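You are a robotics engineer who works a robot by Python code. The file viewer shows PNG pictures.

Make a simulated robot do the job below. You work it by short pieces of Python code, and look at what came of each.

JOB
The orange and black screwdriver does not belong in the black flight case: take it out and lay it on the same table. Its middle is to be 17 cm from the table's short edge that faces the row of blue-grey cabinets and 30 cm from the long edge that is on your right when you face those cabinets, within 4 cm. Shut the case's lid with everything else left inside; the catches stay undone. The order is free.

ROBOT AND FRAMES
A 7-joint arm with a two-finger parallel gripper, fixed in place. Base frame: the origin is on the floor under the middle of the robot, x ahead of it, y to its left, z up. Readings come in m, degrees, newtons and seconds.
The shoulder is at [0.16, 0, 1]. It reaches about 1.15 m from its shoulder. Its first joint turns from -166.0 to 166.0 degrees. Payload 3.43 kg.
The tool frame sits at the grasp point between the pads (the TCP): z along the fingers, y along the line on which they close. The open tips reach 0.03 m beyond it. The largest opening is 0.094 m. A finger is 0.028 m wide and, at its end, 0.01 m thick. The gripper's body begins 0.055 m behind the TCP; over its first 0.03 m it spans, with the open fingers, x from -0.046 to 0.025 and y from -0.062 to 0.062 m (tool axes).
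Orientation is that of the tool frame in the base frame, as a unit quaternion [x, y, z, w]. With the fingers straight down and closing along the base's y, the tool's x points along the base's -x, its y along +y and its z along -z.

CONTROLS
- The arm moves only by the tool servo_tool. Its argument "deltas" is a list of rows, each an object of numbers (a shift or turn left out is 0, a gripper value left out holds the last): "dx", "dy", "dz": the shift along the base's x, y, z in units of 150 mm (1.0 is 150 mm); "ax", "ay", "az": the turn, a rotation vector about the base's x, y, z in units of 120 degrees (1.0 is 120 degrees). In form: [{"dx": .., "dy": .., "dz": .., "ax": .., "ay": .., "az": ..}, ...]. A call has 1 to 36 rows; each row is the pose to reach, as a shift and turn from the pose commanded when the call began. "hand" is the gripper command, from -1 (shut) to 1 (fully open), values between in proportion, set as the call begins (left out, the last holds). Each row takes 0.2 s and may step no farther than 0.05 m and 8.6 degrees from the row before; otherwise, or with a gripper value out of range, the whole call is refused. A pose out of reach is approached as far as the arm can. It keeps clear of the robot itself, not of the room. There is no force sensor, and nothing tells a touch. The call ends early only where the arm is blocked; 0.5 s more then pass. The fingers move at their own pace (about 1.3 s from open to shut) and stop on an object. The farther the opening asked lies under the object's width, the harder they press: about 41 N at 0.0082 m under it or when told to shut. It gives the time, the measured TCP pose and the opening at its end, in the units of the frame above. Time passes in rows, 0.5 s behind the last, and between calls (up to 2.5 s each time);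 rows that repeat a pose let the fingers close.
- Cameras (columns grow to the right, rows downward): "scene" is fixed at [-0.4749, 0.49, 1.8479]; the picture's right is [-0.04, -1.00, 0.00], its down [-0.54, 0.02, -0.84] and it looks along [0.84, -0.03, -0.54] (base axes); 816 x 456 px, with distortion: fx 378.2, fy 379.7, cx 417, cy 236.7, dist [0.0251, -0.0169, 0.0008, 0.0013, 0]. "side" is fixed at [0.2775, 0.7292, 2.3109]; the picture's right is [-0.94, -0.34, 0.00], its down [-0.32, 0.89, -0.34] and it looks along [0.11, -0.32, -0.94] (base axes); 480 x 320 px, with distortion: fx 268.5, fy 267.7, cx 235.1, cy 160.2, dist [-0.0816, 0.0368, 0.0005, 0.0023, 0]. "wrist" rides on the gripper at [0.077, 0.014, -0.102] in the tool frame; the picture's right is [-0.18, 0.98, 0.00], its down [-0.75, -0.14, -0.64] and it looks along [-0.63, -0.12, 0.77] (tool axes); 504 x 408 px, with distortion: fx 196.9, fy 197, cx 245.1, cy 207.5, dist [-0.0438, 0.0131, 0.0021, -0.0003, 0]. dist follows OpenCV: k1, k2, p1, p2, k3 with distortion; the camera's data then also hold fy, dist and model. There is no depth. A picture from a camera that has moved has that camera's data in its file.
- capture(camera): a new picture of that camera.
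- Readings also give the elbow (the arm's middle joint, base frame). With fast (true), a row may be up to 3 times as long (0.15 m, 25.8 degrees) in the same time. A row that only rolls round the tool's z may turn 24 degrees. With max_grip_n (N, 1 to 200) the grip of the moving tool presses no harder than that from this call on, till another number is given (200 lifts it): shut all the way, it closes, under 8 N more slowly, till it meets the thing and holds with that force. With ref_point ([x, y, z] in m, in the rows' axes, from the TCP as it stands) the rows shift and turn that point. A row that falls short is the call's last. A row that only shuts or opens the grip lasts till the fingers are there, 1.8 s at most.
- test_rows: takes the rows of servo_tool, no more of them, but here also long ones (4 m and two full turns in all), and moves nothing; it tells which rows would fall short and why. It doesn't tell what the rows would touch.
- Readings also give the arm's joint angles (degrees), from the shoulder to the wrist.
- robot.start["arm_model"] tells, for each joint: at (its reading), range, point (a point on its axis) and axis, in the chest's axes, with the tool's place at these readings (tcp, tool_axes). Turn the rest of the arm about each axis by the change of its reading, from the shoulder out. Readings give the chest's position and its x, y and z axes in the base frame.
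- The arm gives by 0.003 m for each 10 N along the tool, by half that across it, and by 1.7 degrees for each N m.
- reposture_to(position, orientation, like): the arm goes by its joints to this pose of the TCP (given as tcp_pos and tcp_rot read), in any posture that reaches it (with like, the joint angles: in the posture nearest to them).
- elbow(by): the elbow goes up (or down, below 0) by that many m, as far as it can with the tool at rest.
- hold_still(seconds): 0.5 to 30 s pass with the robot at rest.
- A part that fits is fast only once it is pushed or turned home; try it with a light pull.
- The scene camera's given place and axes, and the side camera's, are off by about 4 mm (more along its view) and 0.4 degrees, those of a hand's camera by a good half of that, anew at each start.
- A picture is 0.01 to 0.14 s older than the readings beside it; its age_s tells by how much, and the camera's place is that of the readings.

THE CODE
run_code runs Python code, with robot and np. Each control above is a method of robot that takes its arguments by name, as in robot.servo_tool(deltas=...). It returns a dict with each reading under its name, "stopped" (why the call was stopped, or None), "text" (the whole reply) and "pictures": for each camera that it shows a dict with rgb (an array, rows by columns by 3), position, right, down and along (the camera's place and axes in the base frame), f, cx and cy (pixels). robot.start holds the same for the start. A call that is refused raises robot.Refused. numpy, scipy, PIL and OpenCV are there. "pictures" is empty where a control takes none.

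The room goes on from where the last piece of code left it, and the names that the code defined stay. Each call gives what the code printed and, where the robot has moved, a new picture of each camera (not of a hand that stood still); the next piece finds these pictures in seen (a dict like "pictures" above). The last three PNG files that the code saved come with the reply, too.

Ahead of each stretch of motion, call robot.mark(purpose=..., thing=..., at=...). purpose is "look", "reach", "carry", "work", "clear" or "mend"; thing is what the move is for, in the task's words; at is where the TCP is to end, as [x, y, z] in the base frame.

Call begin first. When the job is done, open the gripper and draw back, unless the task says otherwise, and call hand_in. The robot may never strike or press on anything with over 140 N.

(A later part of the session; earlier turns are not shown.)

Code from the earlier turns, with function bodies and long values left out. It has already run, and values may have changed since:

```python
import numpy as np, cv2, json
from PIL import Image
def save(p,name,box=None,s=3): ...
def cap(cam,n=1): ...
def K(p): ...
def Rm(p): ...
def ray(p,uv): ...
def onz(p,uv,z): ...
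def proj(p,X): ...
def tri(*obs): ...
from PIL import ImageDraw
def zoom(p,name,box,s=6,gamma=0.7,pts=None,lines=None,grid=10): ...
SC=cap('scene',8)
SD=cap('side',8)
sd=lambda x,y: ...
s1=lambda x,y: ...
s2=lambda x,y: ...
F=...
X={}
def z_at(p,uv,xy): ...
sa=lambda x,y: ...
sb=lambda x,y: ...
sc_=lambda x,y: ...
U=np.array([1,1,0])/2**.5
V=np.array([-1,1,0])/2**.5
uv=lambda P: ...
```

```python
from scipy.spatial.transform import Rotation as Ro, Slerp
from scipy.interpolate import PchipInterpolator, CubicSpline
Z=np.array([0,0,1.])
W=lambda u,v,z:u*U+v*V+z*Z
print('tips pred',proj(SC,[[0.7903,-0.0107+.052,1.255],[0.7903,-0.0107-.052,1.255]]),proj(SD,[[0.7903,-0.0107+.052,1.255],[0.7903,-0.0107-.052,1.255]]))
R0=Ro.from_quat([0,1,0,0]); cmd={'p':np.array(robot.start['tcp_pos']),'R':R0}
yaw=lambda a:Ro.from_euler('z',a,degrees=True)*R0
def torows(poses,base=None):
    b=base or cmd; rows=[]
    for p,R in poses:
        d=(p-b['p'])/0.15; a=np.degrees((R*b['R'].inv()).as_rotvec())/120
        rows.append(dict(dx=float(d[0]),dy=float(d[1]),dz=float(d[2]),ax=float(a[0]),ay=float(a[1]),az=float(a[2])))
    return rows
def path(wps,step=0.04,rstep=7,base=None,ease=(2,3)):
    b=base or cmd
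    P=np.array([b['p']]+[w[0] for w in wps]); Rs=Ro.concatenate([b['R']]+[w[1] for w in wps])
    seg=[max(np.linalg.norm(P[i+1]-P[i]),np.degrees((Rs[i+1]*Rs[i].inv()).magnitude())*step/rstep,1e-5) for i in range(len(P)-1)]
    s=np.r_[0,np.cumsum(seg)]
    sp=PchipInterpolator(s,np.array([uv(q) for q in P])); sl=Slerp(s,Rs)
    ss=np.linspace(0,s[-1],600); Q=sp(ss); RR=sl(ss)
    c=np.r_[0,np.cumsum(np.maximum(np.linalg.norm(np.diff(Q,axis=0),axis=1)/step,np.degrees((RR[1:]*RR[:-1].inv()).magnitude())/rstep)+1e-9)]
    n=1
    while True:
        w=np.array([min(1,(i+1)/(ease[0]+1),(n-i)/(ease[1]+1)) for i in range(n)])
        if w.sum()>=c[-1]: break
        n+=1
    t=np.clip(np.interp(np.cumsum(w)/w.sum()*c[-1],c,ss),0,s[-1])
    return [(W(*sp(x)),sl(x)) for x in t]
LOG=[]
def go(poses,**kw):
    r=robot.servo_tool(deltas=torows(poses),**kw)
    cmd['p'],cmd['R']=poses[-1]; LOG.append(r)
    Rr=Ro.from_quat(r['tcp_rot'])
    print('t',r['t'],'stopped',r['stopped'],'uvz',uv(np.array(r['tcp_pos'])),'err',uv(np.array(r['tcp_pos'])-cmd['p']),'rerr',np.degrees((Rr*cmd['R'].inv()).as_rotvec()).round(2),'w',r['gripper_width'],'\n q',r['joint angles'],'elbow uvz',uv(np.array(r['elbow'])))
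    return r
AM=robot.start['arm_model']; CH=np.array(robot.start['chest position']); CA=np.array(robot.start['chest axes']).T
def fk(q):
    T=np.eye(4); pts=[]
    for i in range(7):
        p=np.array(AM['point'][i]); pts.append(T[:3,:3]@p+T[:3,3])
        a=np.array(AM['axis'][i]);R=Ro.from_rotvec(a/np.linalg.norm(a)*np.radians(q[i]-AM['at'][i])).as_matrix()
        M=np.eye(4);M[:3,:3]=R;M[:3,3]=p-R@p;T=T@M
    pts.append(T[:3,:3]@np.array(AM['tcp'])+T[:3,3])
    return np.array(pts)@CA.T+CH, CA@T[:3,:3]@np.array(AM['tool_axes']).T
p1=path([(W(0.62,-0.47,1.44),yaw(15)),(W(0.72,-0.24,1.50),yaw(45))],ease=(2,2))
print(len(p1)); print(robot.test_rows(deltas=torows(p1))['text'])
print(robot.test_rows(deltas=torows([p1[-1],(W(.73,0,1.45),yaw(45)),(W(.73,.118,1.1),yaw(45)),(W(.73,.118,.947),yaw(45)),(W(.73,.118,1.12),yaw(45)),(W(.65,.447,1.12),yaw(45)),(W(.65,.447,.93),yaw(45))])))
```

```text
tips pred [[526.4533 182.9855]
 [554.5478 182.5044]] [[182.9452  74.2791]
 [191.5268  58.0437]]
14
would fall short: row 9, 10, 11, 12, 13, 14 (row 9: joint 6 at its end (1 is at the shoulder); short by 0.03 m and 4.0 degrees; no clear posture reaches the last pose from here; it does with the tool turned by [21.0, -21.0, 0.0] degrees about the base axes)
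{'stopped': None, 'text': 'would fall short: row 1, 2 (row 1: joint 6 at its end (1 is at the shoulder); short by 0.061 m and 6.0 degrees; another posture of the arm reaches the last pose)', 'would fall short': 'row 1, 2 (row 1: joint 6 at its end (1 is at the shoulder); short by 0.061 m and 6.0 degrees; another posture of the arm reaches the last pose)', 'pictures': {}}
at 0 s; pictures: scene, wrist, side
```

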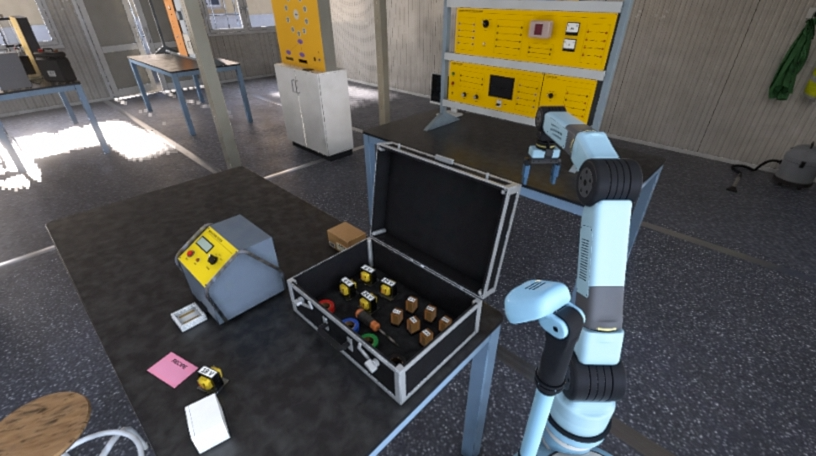

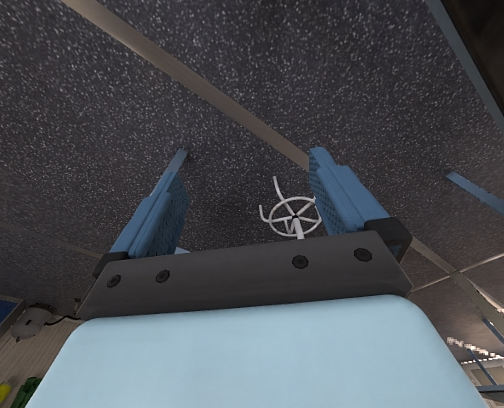

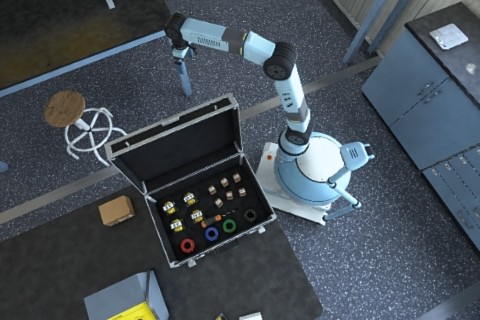

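```python
from scipy.optimize import least_squares
def ik(p,R,q0,wq=1e-3,sw=0.0):
    q0=np.array(q0,float)
    def f(q):
        P,M=fk(q); e=P[3]-P[1]; d=P[5]-P[1]; n=np.cross(Z,d); n/=np.linalg.norm(n)
        return np.r_[(P[-1]-p)*10,Ro.from_matrix(M@R.as_matrix().T).as_rotvec()*2,(e@n-sw)*1,(q-q0)*1e-5]
    return least_squares(f,q0).x
def ori(phi,t):
    # phi: angle of the radial (wrist side) from +v toward +z ; t: lean of the wrist toward -u
    r=np.cos(np.radians(phi))*V+np.sin(np.radians(phi))*Z
    y=np.sin(np.radians(phi))*V-np.cos(np.radians(phi))*Z
    z=-r*np.cos(np.radians(t))+U*np.sin(np.radians(t))
    return Ro.from_matrix(np.c_[np.cross(y,z),y,z])
print(ori(90,0).as_quat(),yaw(45).as_quat())
def lidpt(th,r,n,u=0.73,H=(-0.113,1.036)):
    c,s=np.cos(np.radians(th)),np.sin(np.radians(th))
    return W(u,H[0]+r*c-n*s,H[1]+r*s+n*c)
for t in (20,30,40):
    q=robot.start['joint angles']; print('t',t)
    for th in (100,80,60,40,20,0):
        q=ik(lidpt(th,0.40,0.042),ori(th,t),q); P,_=fk(q); print(th,q.round(0),uv(P[3]))
q=robot.start['joint angles']
for p,R in [(W(.66,-.23,1.5),ori(90,25)),(W(.68,-.05,1.42),ori(90,20)),(W(.73,.118,1.1),ori(90,0)),(W(.73,.118,.947),ori(90,0)),(W(.65,.447,.93),ori(90,0))]:
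    q=ik(p,R,q); P,_=fk(q); print(q.round(0),uv(P[3]))
WR=cap('wrist',4)
zoom(WR,'a.png',(80,130,430,300),4,grid=20)
zoom(SC,'b.png',(420,145,470,175),20,gamma=1,grid=5)
zoom(SD,'c.png',(150,105,190,135),25,gamma=1,grid=5)
```

```text
[-0.3827  0.9239 -0.      0.    ] [-0.3827  0.9239  0.      0.    ]
t 20
100 [-30.  12.  -0.  66.  14.  85. -12.] [ 0.2503 -0.1502  1.4791]
80 [-52.  10.  -0.  66. -12.  84.   4.] [ 0.243  -0.0993  1.4822]
60 [-71.  15.  -0.  67. -35.  90.  18.] [ 0.27   -0.0391  1.4684]
40 [-83.  25.  -0.  68. -52.  98.  26.] [0.3106 0.0406 1.432 ]
20 [-90.  37.  -0.  70. -64. 105.  32.] [0.3518 0.1233 1.3692]
0 [-92.  51.  -0.  72. -74. 113.  36.] [0.3927 0.1896 1.2815]
t 30
100 [-30.   7.  -0.  74.  17.  72. -14.] [ 0.2123 -0.1414  1.489 ]
80 [-52.   6.  -0.  74. -13.  71.   5.] [ 0.2033 -0.1036  1.4914]
60 [-71.  11.  -0.  75. -38.  79.  21.] [ 0.2353 -0.0538  1.4807]
40 [-84.  21.  -0.  76. -56.  88.  30.] [0.2826 0.0233 1.4495]
20 [-91.  34.  -0.  78. -69.  96.  35.] [0.3294 0.1086 1.3915]
0 [-93.  47.  -0.  79. -79. 105.  38.] [0.3749 0.1805 1.3071]
t 40
100 [-29.   3.  -0.  82.  21.  59. -17.] [ 0.1784 -0.1327  1.4951]
80 [-52.   1.  -0.  82. -14.  58.   6.] [ 0.1676 -0.1078  1.4967]
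60 [-72.   7.  -0.  82. -43.  67.  24.] [ 0.204  -0.0685  1.4892]
40 [-85.  17.  -0.  83. -62.  78.  34.] [0.2572 0.0051 1.4633]
20 [-91.  30.  -0.  85. -74.  88.  38.] [0.309  0.0921 1.4107]
0 [-94.  44.  -0.  87. -84.  97.  41.] [0.3588 0.1687 1.3306]
[-31.   4.  -0.  66.   6.  86. -13.] [ 0.1851 -0.1324  1.4941]
[-52.   4.  -0.  77.  -3.  80.   7.] [ 0.1856 -0.1048  1.4943]
[-66.  23.  -0.  90.   0.  67.  21.] [ 0.3343 -0.0309  1.4402]
[-66.  31.  -0.  99.   0.  50.  21.] [ 0.3881 -0.0106  1.4041]
[-91.  44.  -0.  77.   0.  59.  46.] [0.3736 0.1583 1.328 ]
at 0 s; pictures: a.png, b.png, c.png
```

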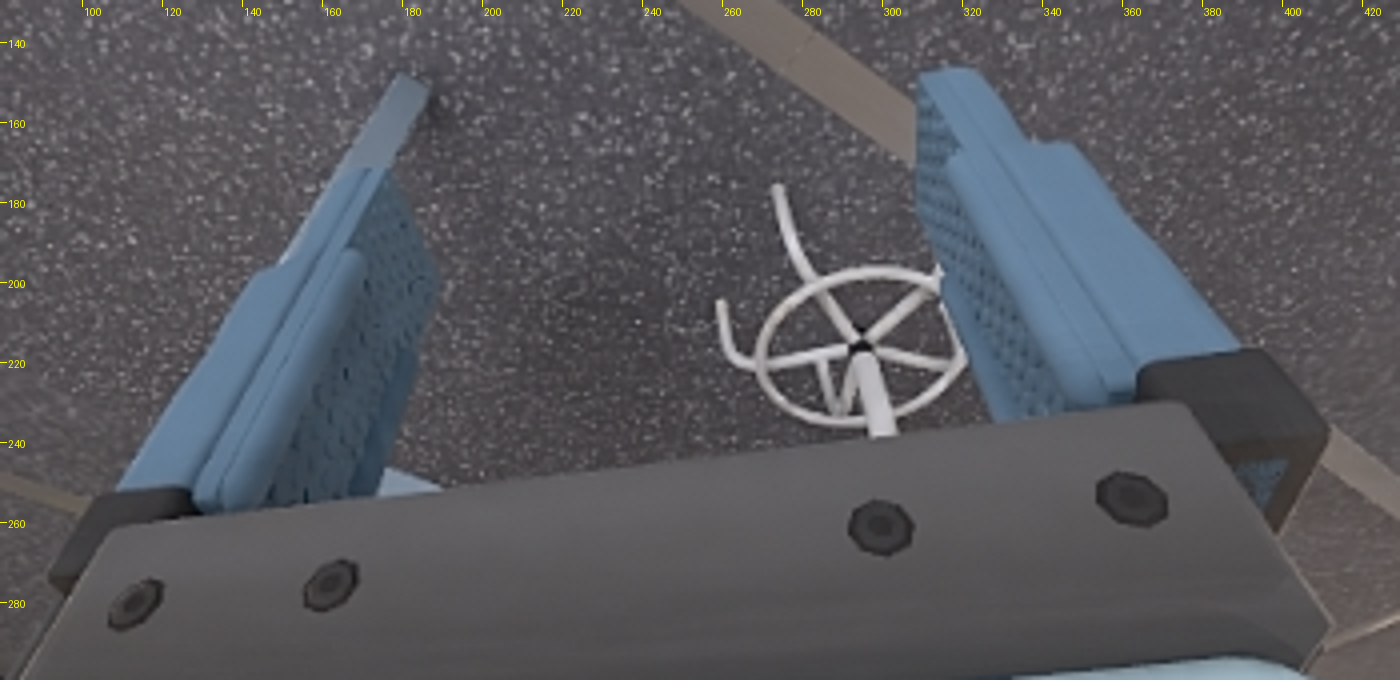

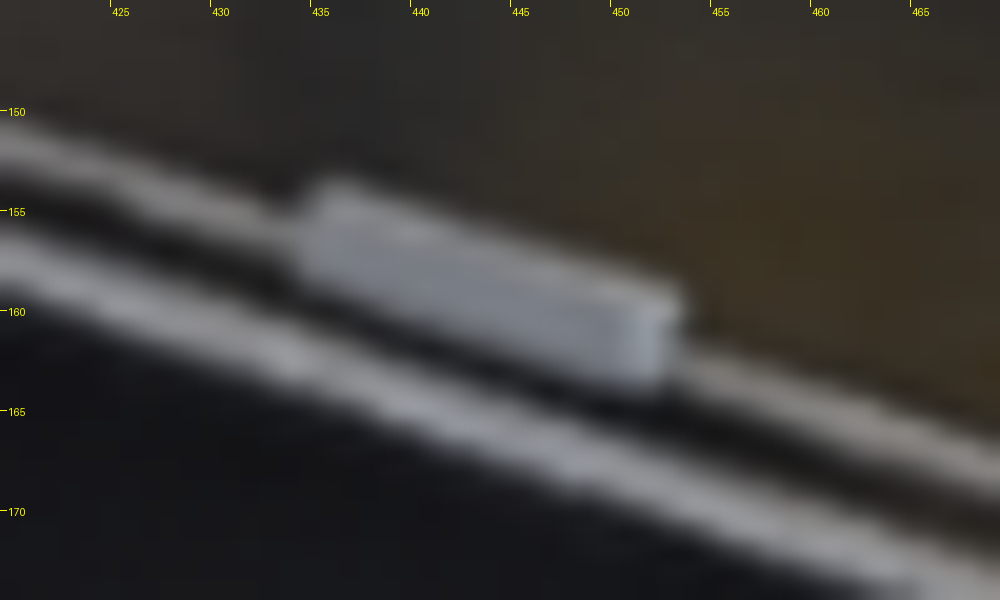

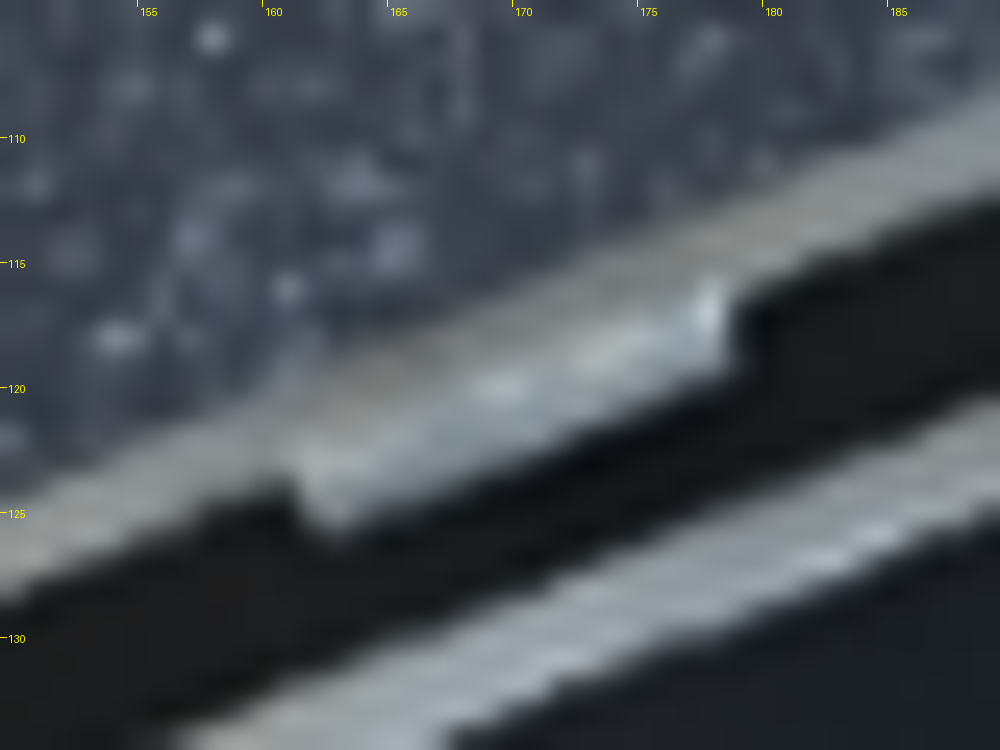

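```python
Rmid=Slerp([0,1],Ro.concatenate([R0,ori(90,25)]))(0.55)
p1=path([(W(0.62,-0.42,1.435),Rmid),(W(0.70,-0.20,1.49),ori(90,25))],ease=(2,2))
t=robot.test_rows(deltas=torows(p1)); print(len(p1),t['text'])
if 'would fall short: row' not in t['text']:
    robot.mark(purpose='reach',thing='orange and black screwdriver',at=[float(x) for x in W(.73,.118,.947)])
    r=go(p1,hand=0.3)
    W1=cap('wrist',4); SC1=cap('scene',4); SD1=cap('side',4)
    zoom(W1,'a.png',(0,0,504,300),3,grid=20)
```

```text
14 every row is in reach
t 3.9 stopped None uvz [ 0.6986 -0.2008  1.4907] err [-0.0014 -0.0008  0.0007] rerr [0.23 0.06 0.13] w 0.061 
 q [-18.2, 7.6, 20.4, 63.1, 0.6, 84.9, -7.1] elbow uvz [ 0.2135 -0.1462  1.4884]
at 4 s; pictures: scene, wrist, side, a.png
```

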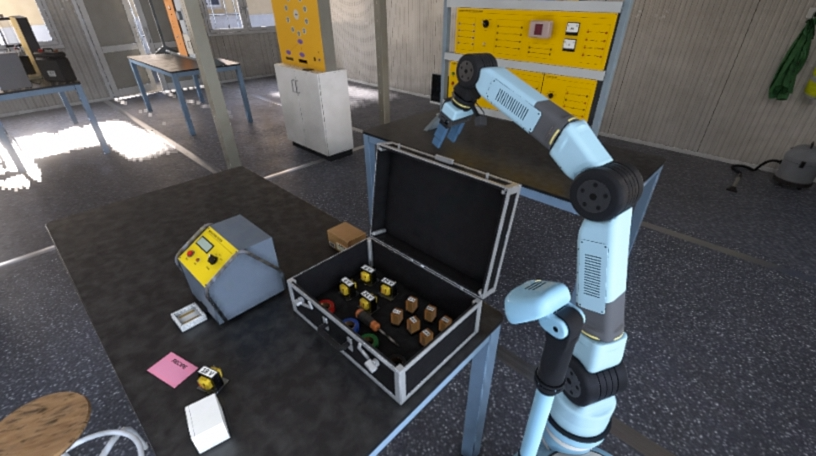

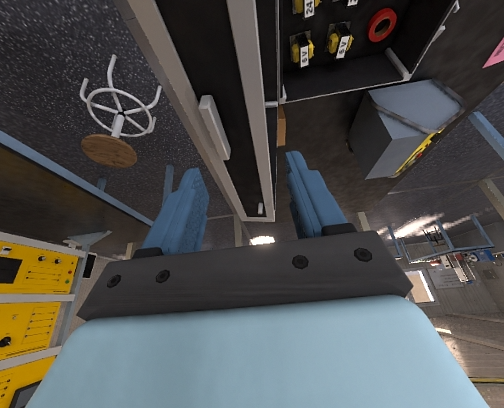

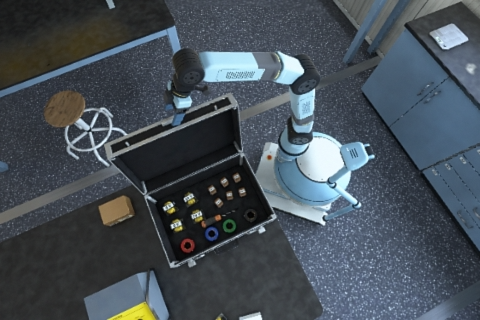

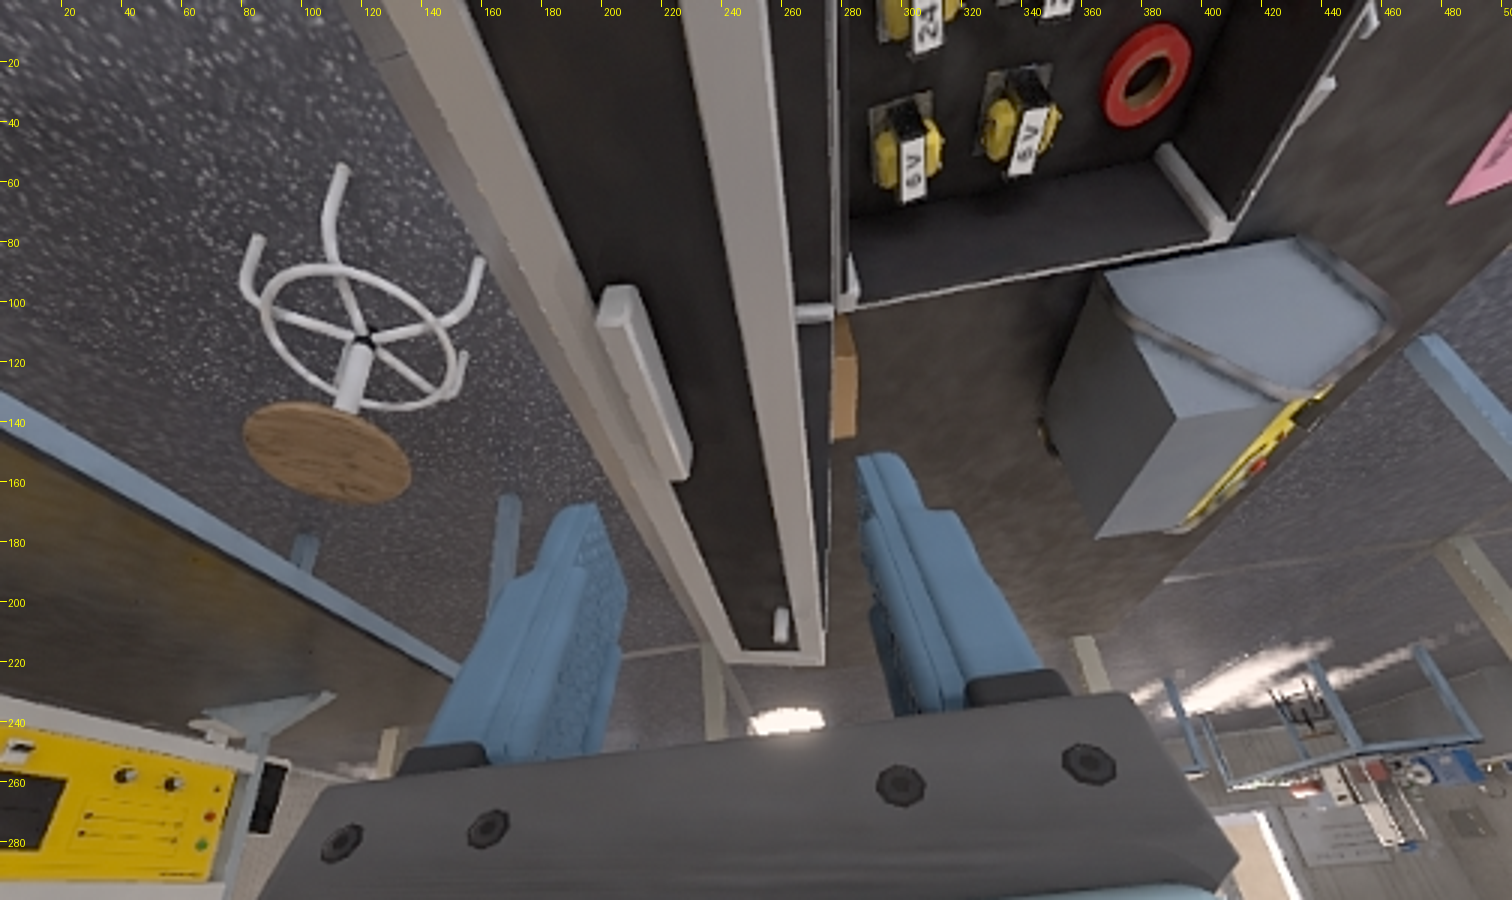

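```python
p2=path([(W(0.705,-0.06,1.45),ori(90,21)),(W(0.725,0.09,1.26),ori(90,8)),(W(0.73,0.118,1.06),ori(90,0))],ease=(1,2))
t=robot.test_rows(deltas=torows(p2)); print(len(p2),t['text'])
if 'every row' in t['text']:
    r=go(p2,hand=0.1)
    W2=cap('wrist',4); SC2=cap('scene',4); SD2=cap('side',4)
    zoom(W2,'a.png',(0,0,504,300),3,grid=20)
```

```text
17 every row is in reach
t 7.8 stopped None uvz [0.7288 0.1179 1.0602] err [-0.0012 -0.0001  0.0002] rerr [ 0.02  0.26 -0.08] w 0.0522 
 q [-45.0, 27.0, 28.4, 93.0, -13.8, 63.7, 32.0] elbow uvz [ 0.3713 -0.0926  1.4243]
at 8 s; pictures: scene, wrist, side, a.png
```

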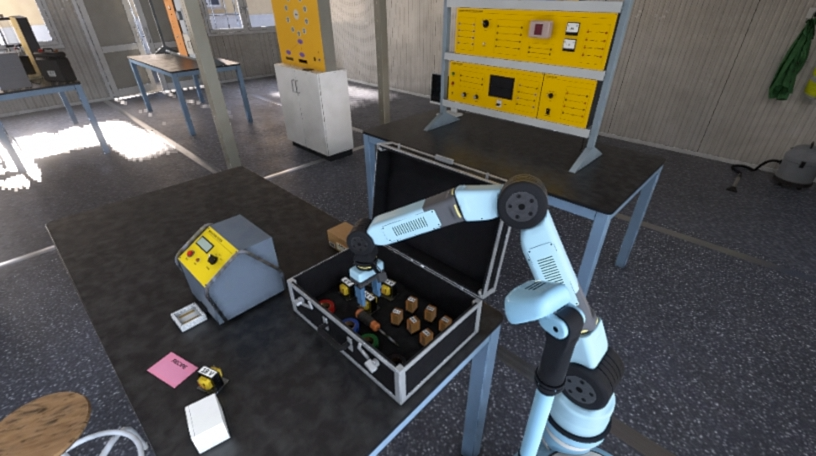

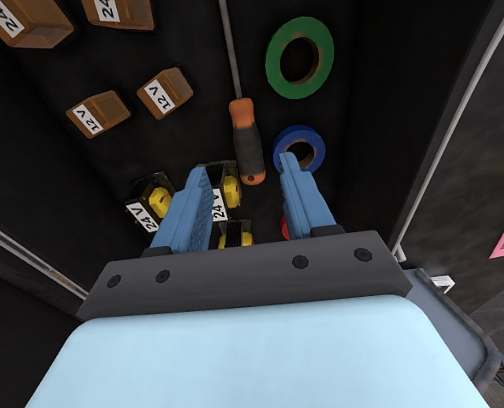

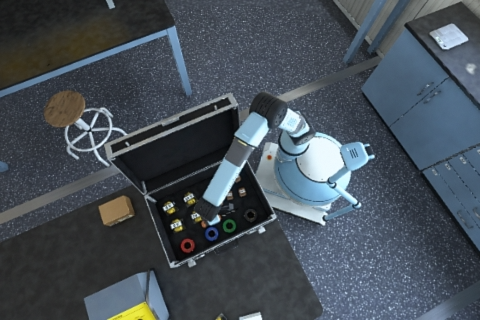

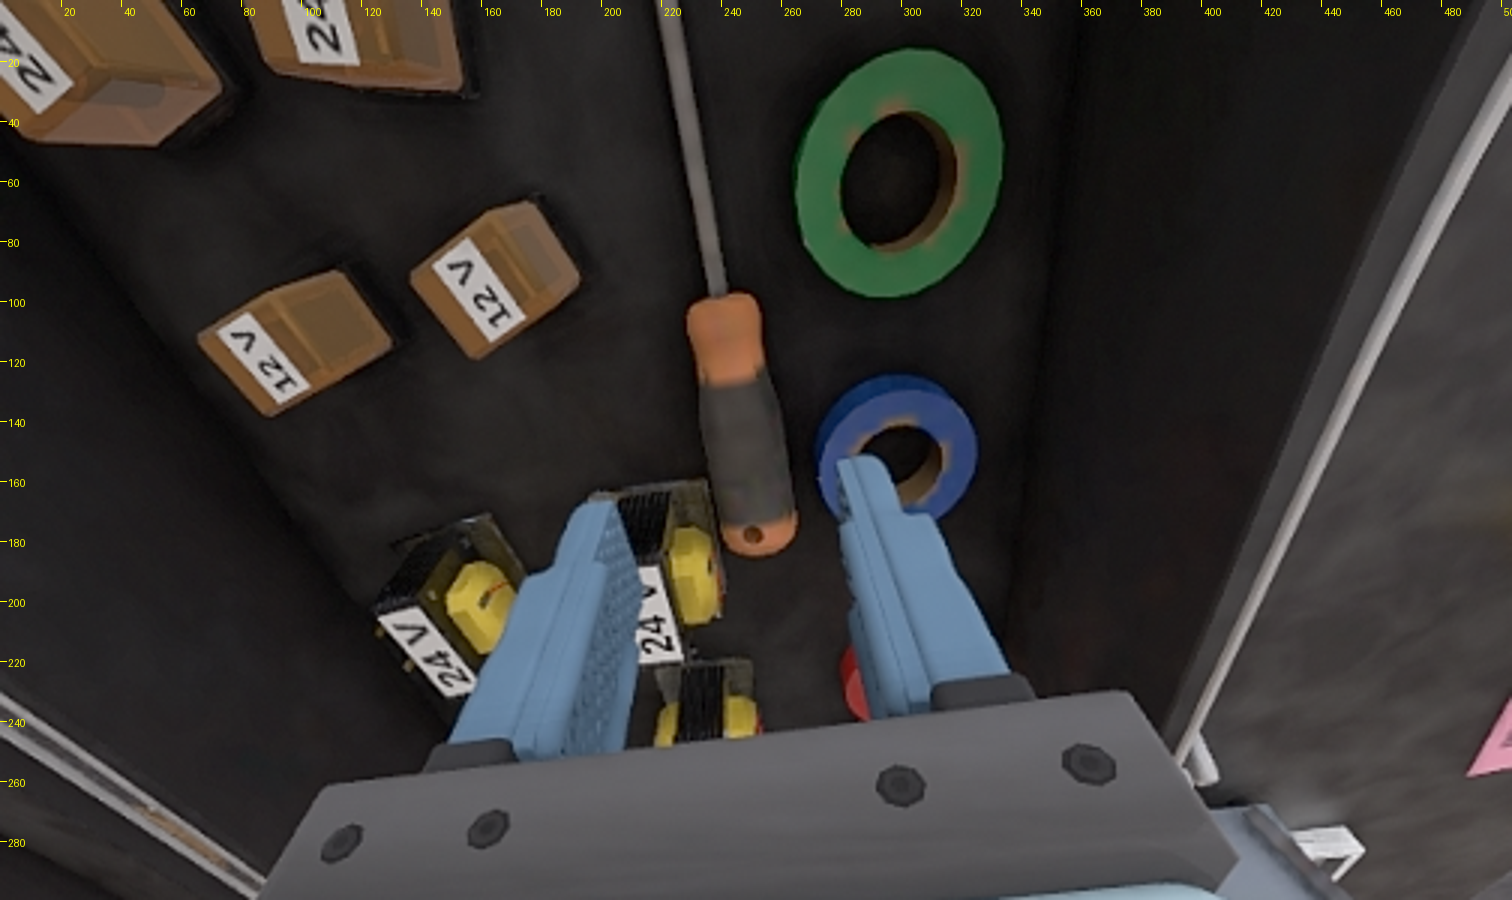

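```python
zoom(W1,'a.png',(185,80,305,235),8,grid=10)
zoom(W1,'b.png',(270,0,470,115),7,grid=10)
zoom(W2,'c.png',(120,0,345,235),6,grid=10)
```

```text
at 8 s; pictures: a.png, b.png, c.png
```

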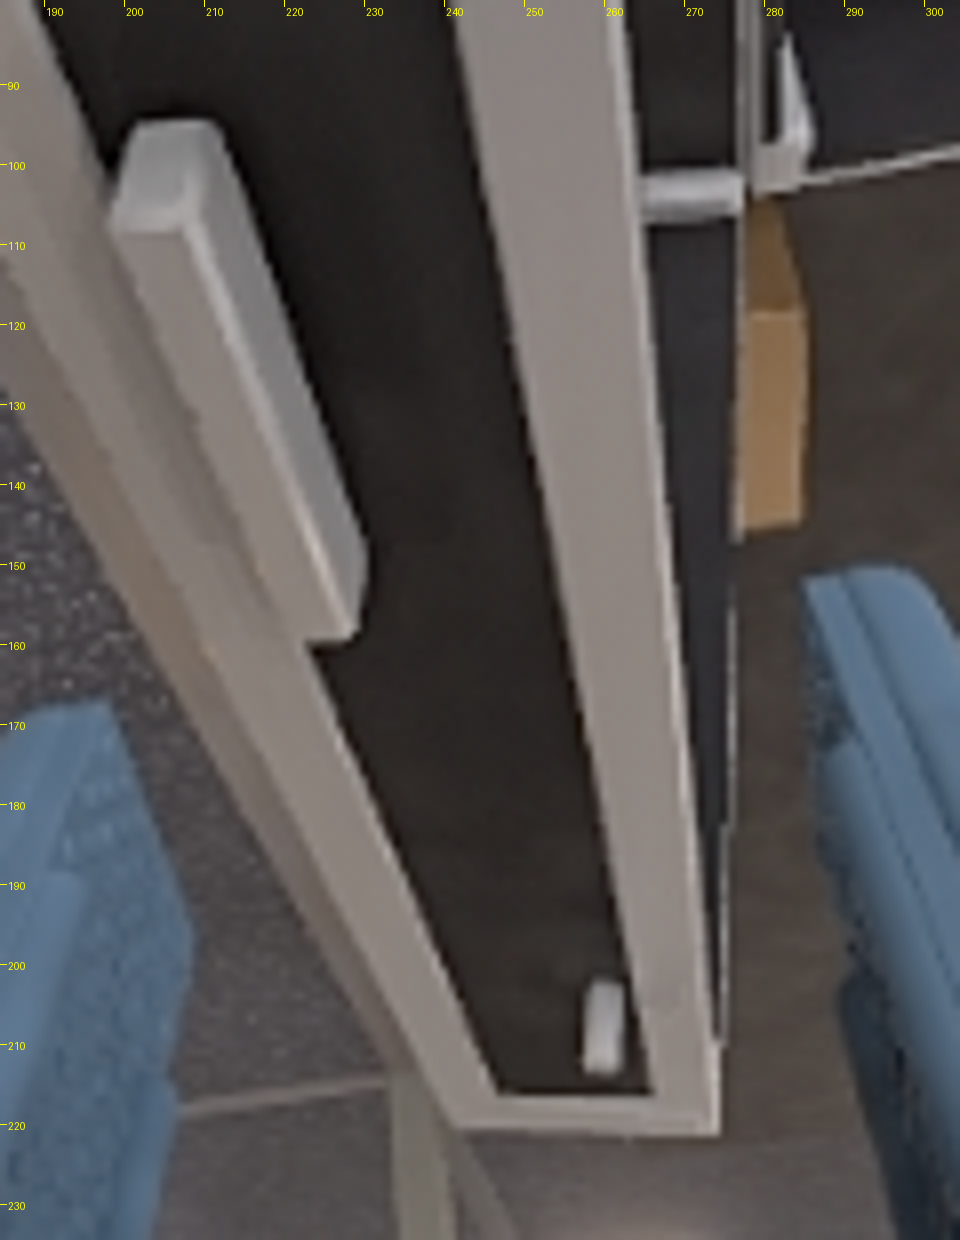

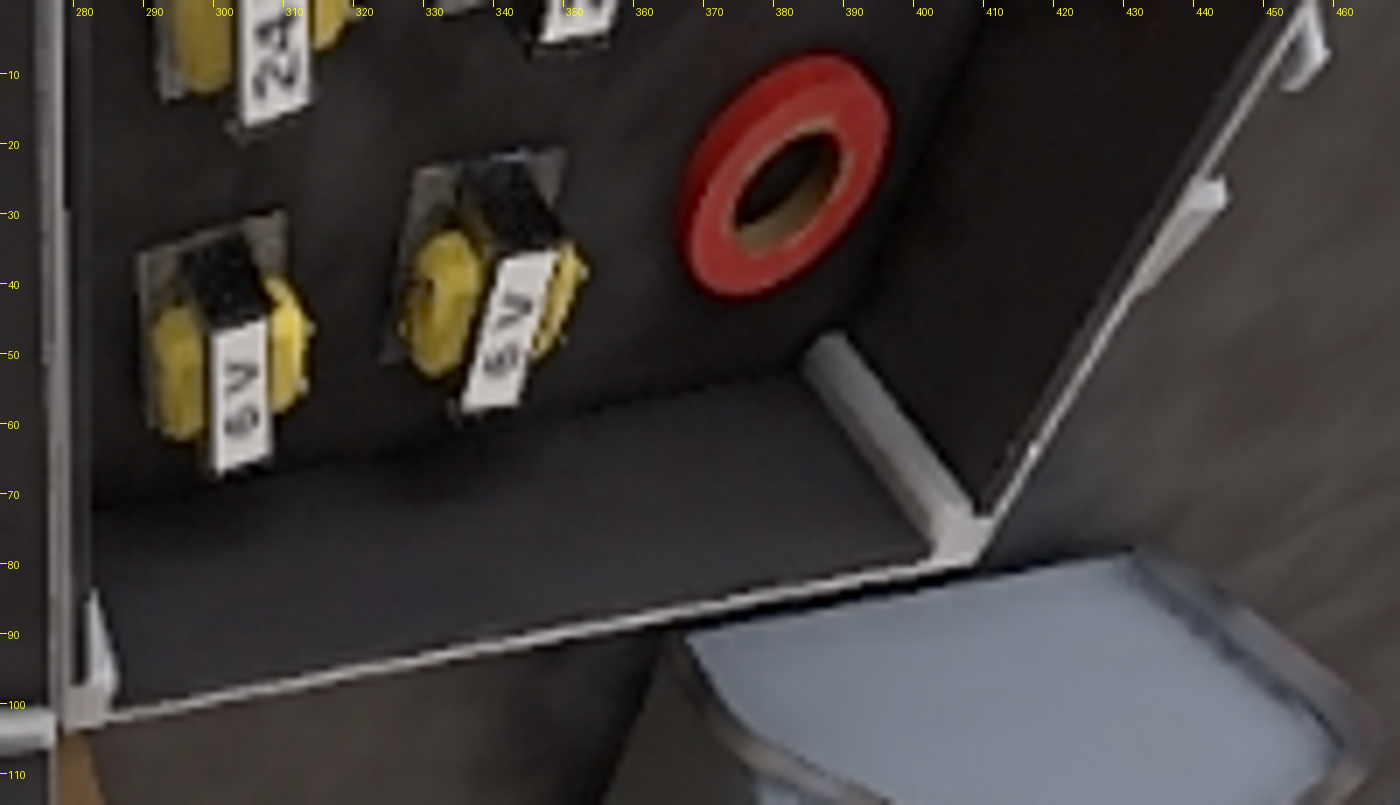

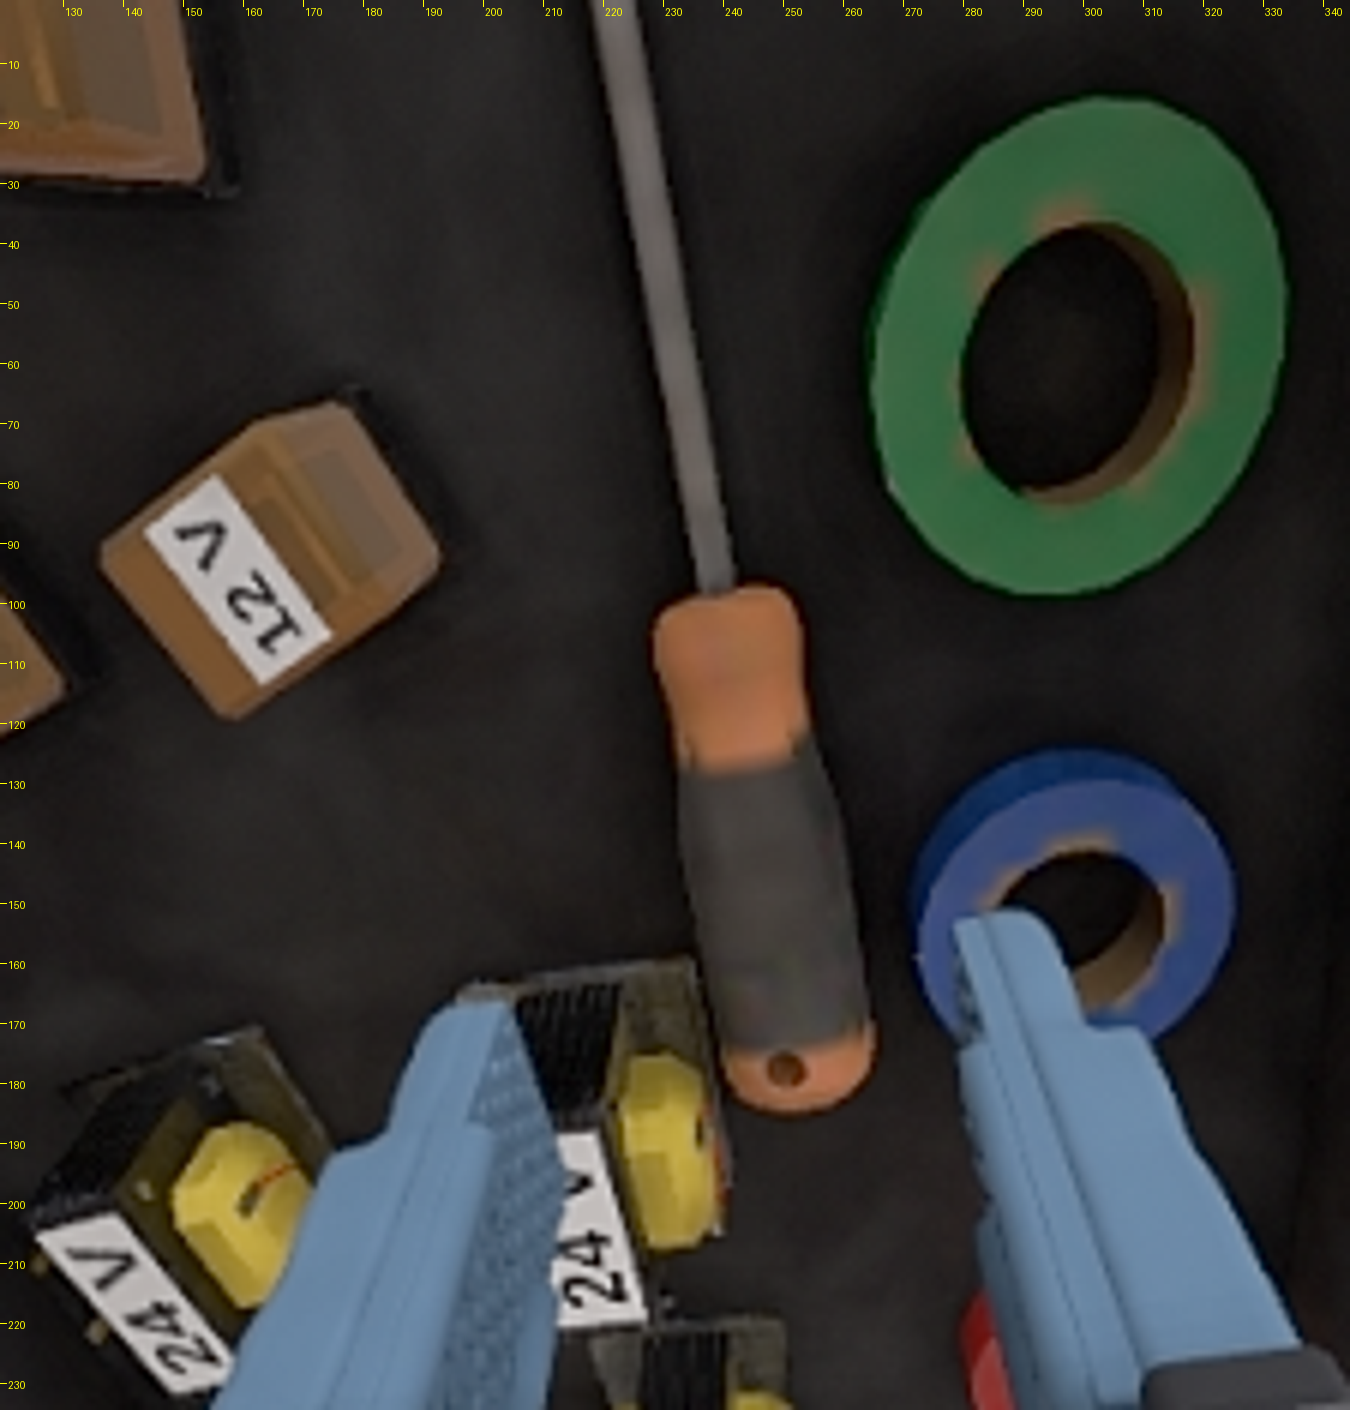

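```python
def toolpts(r,pts):
    R=Ro.from_quat(r['tcp_rot']); return np.array(r['tcp_pos'])+R.apply(pts)
def tipbox(r):
    h=r['gripper_width']/2; L=[]
    for s in (1,-1):
        L.append(toolpts(r,[[x,s*y,0.03] for x,y in [(-.011,h),(.011,h),(.011,h+.01),(-.011,h+.01),(-.011,h)]]))
    return L
zoom(SC1,'a.png',(415,100,495,170),14,grid=5,lines=[proj(SC1,l) for l in tipbox(LOG[0])])
zoom(SC2,'b.png',(335,255,405,335),14,grid=5,lines=[proj(SC2,l) for l in tipbox(LOG[1])])
zoom(SD1,'c.png',(155,80,215,140),16,grid=5,lines=[proj(SD1,l) for l in tipbox(LOG[0])])
# finger outline from the hand camera, on the inner pad planes
def onplane(p,q,P0_,n):
    o,d=ray(p,q); return o+d*((P0_-o)@n)/(d@n)
r0=robot.start; Rr=Ro.from_quat(r0['tcp_rot'])
for s,pts in [(-1,[(387,170),(440,287),(365,255),(415,348)]),(1,[(919,75),(918,232),(950,162)])]:
    for q in pts:
        Pq=onplane(WR,(80+q[0]/4-.5,130+q[1]/4-.5),toolpts(r0,[0,s*0.04715,0]),Rr.apply([0,1,0]))
        print(s,q,Rr.inv().apply(Pq-np.array(r0['tcp_pos'])))
```

```text
-1 (387, 170) [ 0.0168 -0.0472  0.0203]
-1 (440, 287) [-0.0097 -0.0471  0.02  ]
-1 (365, 255) [ 0.0124 -0.0471  0.0007]
-1 (415, 348) [-0.0087 -0.0471  0.0012]
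1 (919, 75) [0.0134 0.0471 0.0289]
1 (918, 232) [-0.019   0.0471  0.0273]
1 (950, 162) [0.0074 0.0471 0.009 ]
at 8 s; pictures: a.png, b.png, c.png
```

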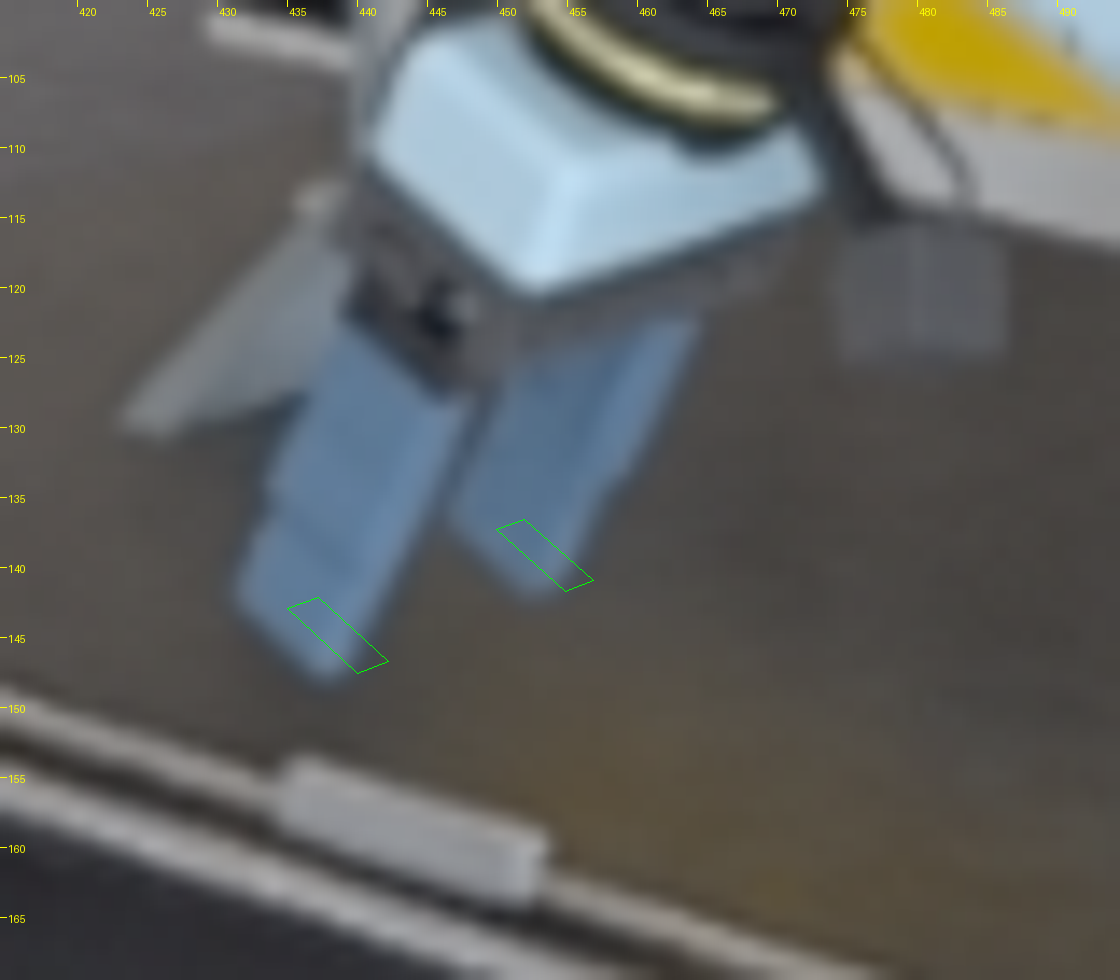

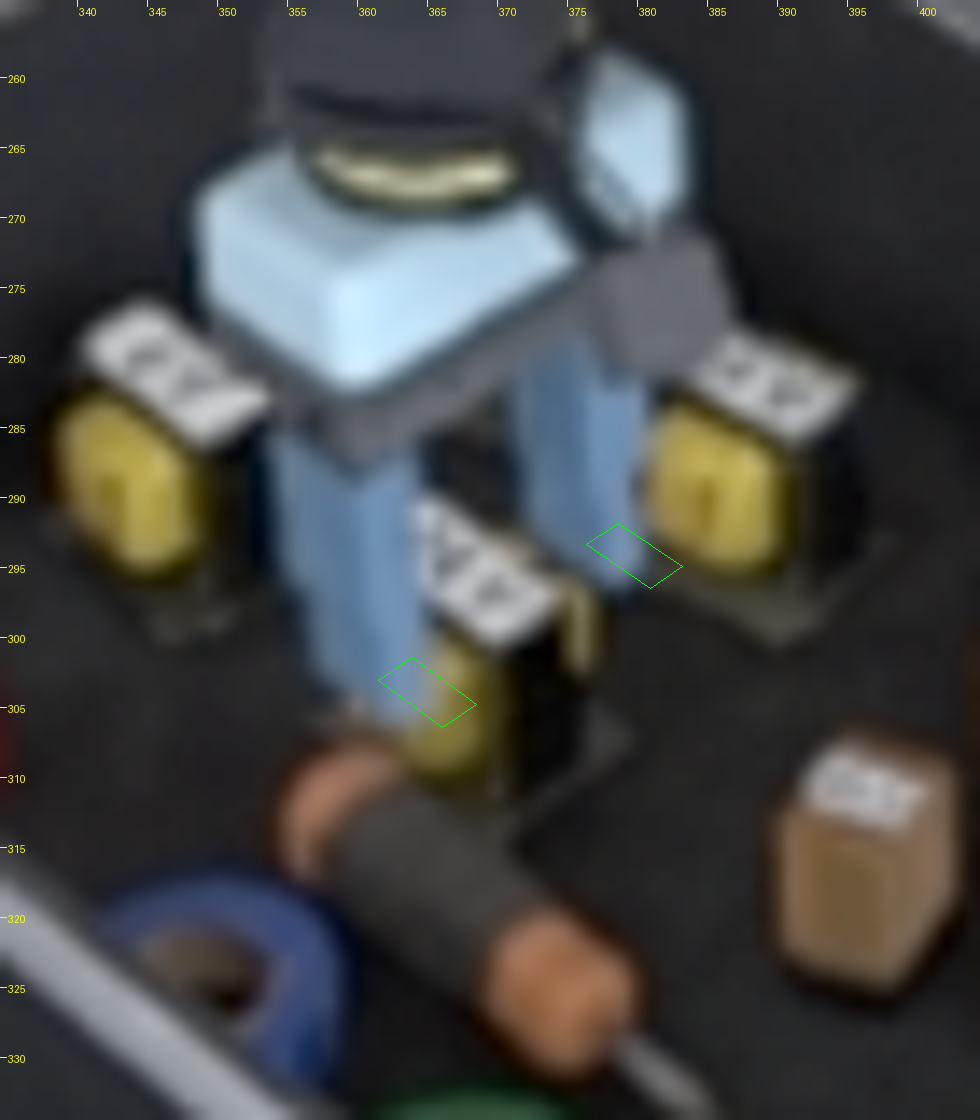

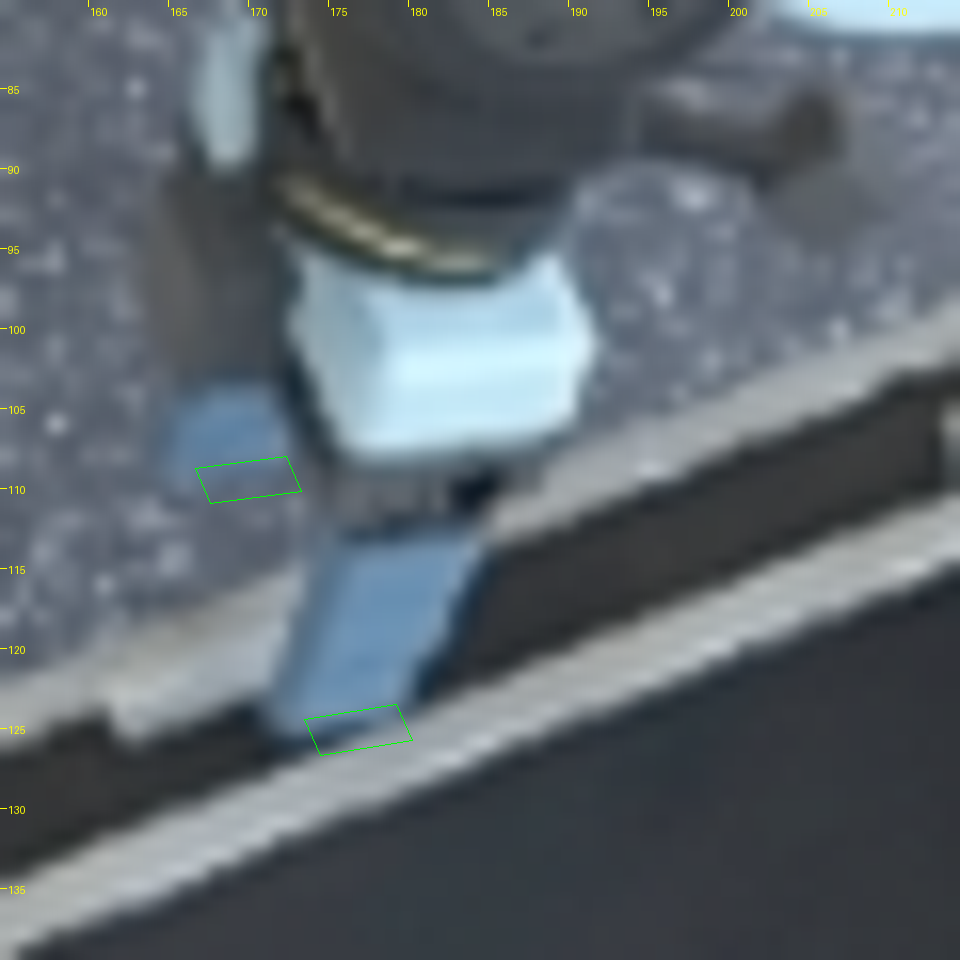

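```python
zz=lambda bx,by,s:(lambda x,y:(bx+x/s-.5,by+y/s-.5))
w1a=zz(185,80,8); w1b=zz(270,0,7); w2c=zz(120,0,6); w3=zz(0,0,3); wr=zz(80,130,4)
c1=zz(415,100,14); c2=zz(335,255,14); d1=zz(155,80,16)
CAM={'SC':(SC,0),'SD':(SD,1),'WR':(WR,2),'W1':(W1,2),'W2':(W2,2)}
OBS={k:[('SD',F[k][0]),('SC',F[k][1])] for k in F if k not in('tabL','tabR')}
OBS['FL'].append(('W1',w1b(976,560))); OBS['HL'].append(('W1',w1b(60,730)))
OBS['LLi'].append(('W1',w1a(719,1135))); OBS['LLo'].append(('W1',w1a(455,1129)))
OBS['red'].append(('W1',w1b(788,185)))
OBS['green'].append(('W2',w2c(1076,372))); OBS['blue'].append(('W2',w2c(1076,935)))
OBS['box1'].append(('W2',w2c(238,583))); OBS['t24'].append(('W2',w2c(585,1235))); OBS['t24b'].append(('W2',w2c(148,1305)))
OBS['box0']=[('SD',sd(731,656)),('SC',s1(820,385)),('W2',w3(264,366))]
OBS['t6a']=[('SD',sd(471,762)),('SC',s1(558,200)),('W1',w1b(241,398))]
OBS['t6b']=[('SD',sd(517,871)),('SC',s1(434,279)),('W1',w1b(508,334))]
OBS['t24far']=[('W1',w1b(575,38)),('W2',w2c(600,1324))]
OBS['hfront'].append(('W2',w2c(730,665))); OBS['hbutt'].append(('W2',w2c(797,1055)))
OBS['tabL']=[('SC',c1(292,765)),('W1',w1a(330,640)),('SD',(161.0,122.3))]
OBS['tabR']=[('SC',c1(541,838)),('W1',w1a(150,222)),('SD',(177.3,115.5))]
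OBS['pinL']=[('SC',s2(309,97)),('W1',w1a(601,1068)),('SD',sd(221,378))]
KN=[]
def fp(r,x,s,out): return toolpts(r,[x,s*(r['gripper_width']/2+(0.009 if out else 0)),0.03])
for r,c,ob in [(LOG[0],c1,[(233,603),(325,684),(447,527),(532,603)]),(LOG[1],c2,[(315,672),(400,728),(527,535),(610,592)])]:
    for (x,s,o),q in zip([(-.014,1,1),(.014,1,1),(-.014,-1,0),(.014,-1,0)],ob): KN.append(('SC',fp(r,x,s,o),c(*q)))
KN+= [('SD',fp(LOG[0],-.014,1,1),d1(275,745)),('SD',fp(LOG[0],.014,1,1),d1(410,718))]
KN+= [('SC',toolpts(r0,[0,.052,.03]),(524,184.3)),('SC',toolpts(r0,[0,-.052,.03]),(552.4,183.5))]
KN+= [('WR',fp(r0,.014,-1,0),wr(387,170)),('WR',fp(r0,-.014,-1,0),wr(440,287)),('WR',fp(r0,.014,1,0),wr(919,75)),('WR',fp(r0,-.014,1,0),wr(918,232)),
      ('W2',fp(LOG[1],.014,-1,0),w2c(507,1000)),('W2',fp(LOG[1],-.014,-1,0),w2c(562,1175)),('W2',fp(LOG[1],.014,1,0),w2c(953,922))]
def adj(p,d):
    q=dict(p); M=Rm(p); q['position']=np.array(p['position'])+M.T@d[:3]
    M2=Ro.from_rotvec(d[3:]).as_matrix()@M; q['right'],q['down'],q['along']=M2; return q
def BA():
    global D,XX
    keys=list(OBS); X0=np.array([tri(*[(CAM[c][0],q) for c,q in OBS[k]])[0] for k in keys])
    sig=np.array([[.004,.004,.006,.007,.007,.007]]*2+[[.0022,.0022,.003,.004,.004,.004]])
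    def f(x,show=False):
        D=x[:18].reshape(3,6); Xs=x[18:].reshape(-1,3); cs={k:adj(p,D[i]) for k,(p,i) in CAM.items()}
        res=[(D/sig).ravel()]
        for k,Xk in zip(keys,Xs):
            e=[(proj(cs[c],Xk)[0]-q)/(0.6 if c[0]=='S' else 1.0) for c,q in OBS[k]]; res+=e
            if show: print(k,uv(Xk),np.round(np.concatenate(e),1))
        for c,Xk,q in KN:
            e=(proj(cs[c],Xk)[0]-q)/(0.7 if c[0]=='S' else 1.2); res.append(e)
            if show: print(c,np.round(e,1),end=' ')
        return np.concatenate(res)
    s=least_squares(f,np.r_[np.zeros(18),X0.ravel()],loss='soft_l1',f_scale=1.5,x_scale=0.003); f(s.x,True)
    D=s.x[:18].reshape(3,6); XX=dict(zip(keys,s.x[18:].reshape(-1,3))); print('\n',D)
BA()
```

```text
FL [0.9913 0.2508 1.0383] [ 0.6  0.  -0.1 -0.  -0.2  0.3]
FR [0.4572 0.2516 1.0385] [ 0.1 -0.8 -0.4  0.1]
HR [ 0.4554 -0.108   1.0453] [ 0.3 -1.5 -0.7  0.2]
HL [ 0.9925 -0.1127  1.0342] [-0.3  0.9  0.5 -0.3 -0.  -0.4]
LLi [ 0.9916 -0.177   1.3981] [-0.3  0.3  0.5  0.1  0.2  0.1]
LLo [ 0.9893 -0.2477  1.3867] [-0.1 -1.7 -0.6  0.6  0.4  0. ]
LRi [ 0.4605 -0.1787  1.4007] [-0.2  0.8  0.5 -0.2]
LRo [ 0.4575 -0.2425  1.3913] [ 0.1 -0.2 -0.1  0.1]
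hbutt [0.7869 0.1196 0.9321] [-0.2  0.1  0.6  0.1  0.2  0.2]
hfront [0.7059 0.1204 0.9298] [0.2 0.3 0.6 0.  0.1 0.2]
tip [0.5935 0.1217 0.9249] [-0.1  0.4  0.2 -0.1]
green [0.6715 0.1808 0.9388] [ 0.  -0.3 -1.  -0.1 -0.2 -0.2]
blue [0.766  0.1792 0.9379] [ 0.3 -0.1 -0.2 -0.  -0.1  0. ]
red [0.8992 0.1797 0.9346] [-0.1 -0.6  0.   0.4  0.4  0.5]
t24 [0.7972 0.0716 0.972 ] [ 0.5  0.9 -0.3  0.5 -0.6  0.3]
t24b [ 0.8002 -0.0292  0.9693] [-0.2  1.  -0.1  0.6 -0.5  0.2]
box1 [0.672  0.0555 0.9707] [ 0.3 -0.1 -0.6  0.4 -0.3  0.1]
box2 [0.6077 0.0436 0.9699] [-0.   0.2  0.1 -0. ]
box3 [0.541  0.0552 0.9707] [-0.   0.3  0.2 -0. ]
box0 [ 0.6779 -0.0214  0.9683] [-0.5 -0.1 -0.5  0.3 -0.2 -0.1]
t6a [ 0.9119 -0.03    0.9715] [-0.4 -0.5  0.   0.3  0.4  0.1]
t6b [0.9099 0.0701 0.9695] [-0.4 -0.4 -0.   0.2  0.3  0. ]
t24far [0.8248 0.0678 0.9686] [-0.1 -0.1  0.1  0.1]
tabL [ 0.7587 -0.2249  1.4044] [ 0.9  0.6 -0.2  0.9  0.5  1.4]
tabR [ 0.6884 -0.2252  1.4064] [-0.2  0.3 -0.3  0.5  1.7  0.6]
pinL [ 0.9045 -0.2018  1.4113] [ 0.5  0.4  0.3  0.2 -0.3  0. ]
SC [ 0.7 -0.7] SC [ 0.4 -0.5] SC [-0.  -0.7] SC [ 0.2 -0.3] SC [ 0.7 -0.6] SC [ 0.3 -0.2] SC [ 0.1 -0.2] SC [-0.1 -0.3] SD [ 0.3 -1. ] SD [-1.2 -0.3] SC [-0.9 -1.5] SC [-1.5 -0.8] WR [ 1.4 -1.4] WR [ 1.6 -1. ] WR [ 0.4 -0.3] WR [-0.1 -4.4] W2 [-0.5 -0.1] W2 [0.8 0.9] W2 [-2.6  0.6] 
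 [[ 0.0036 -0.0015  0.0001  0.0018 -0.0058  0.0046]
 [ 0.0022  0.0005 -0.0001  0.0035 -0.0042  0.003 ]
 [ 0.0007 -0.0025  0.0043  0.0033 -0.0016 -0.0005]]
at 8 s; pictures: none, as the robot has not moved
```

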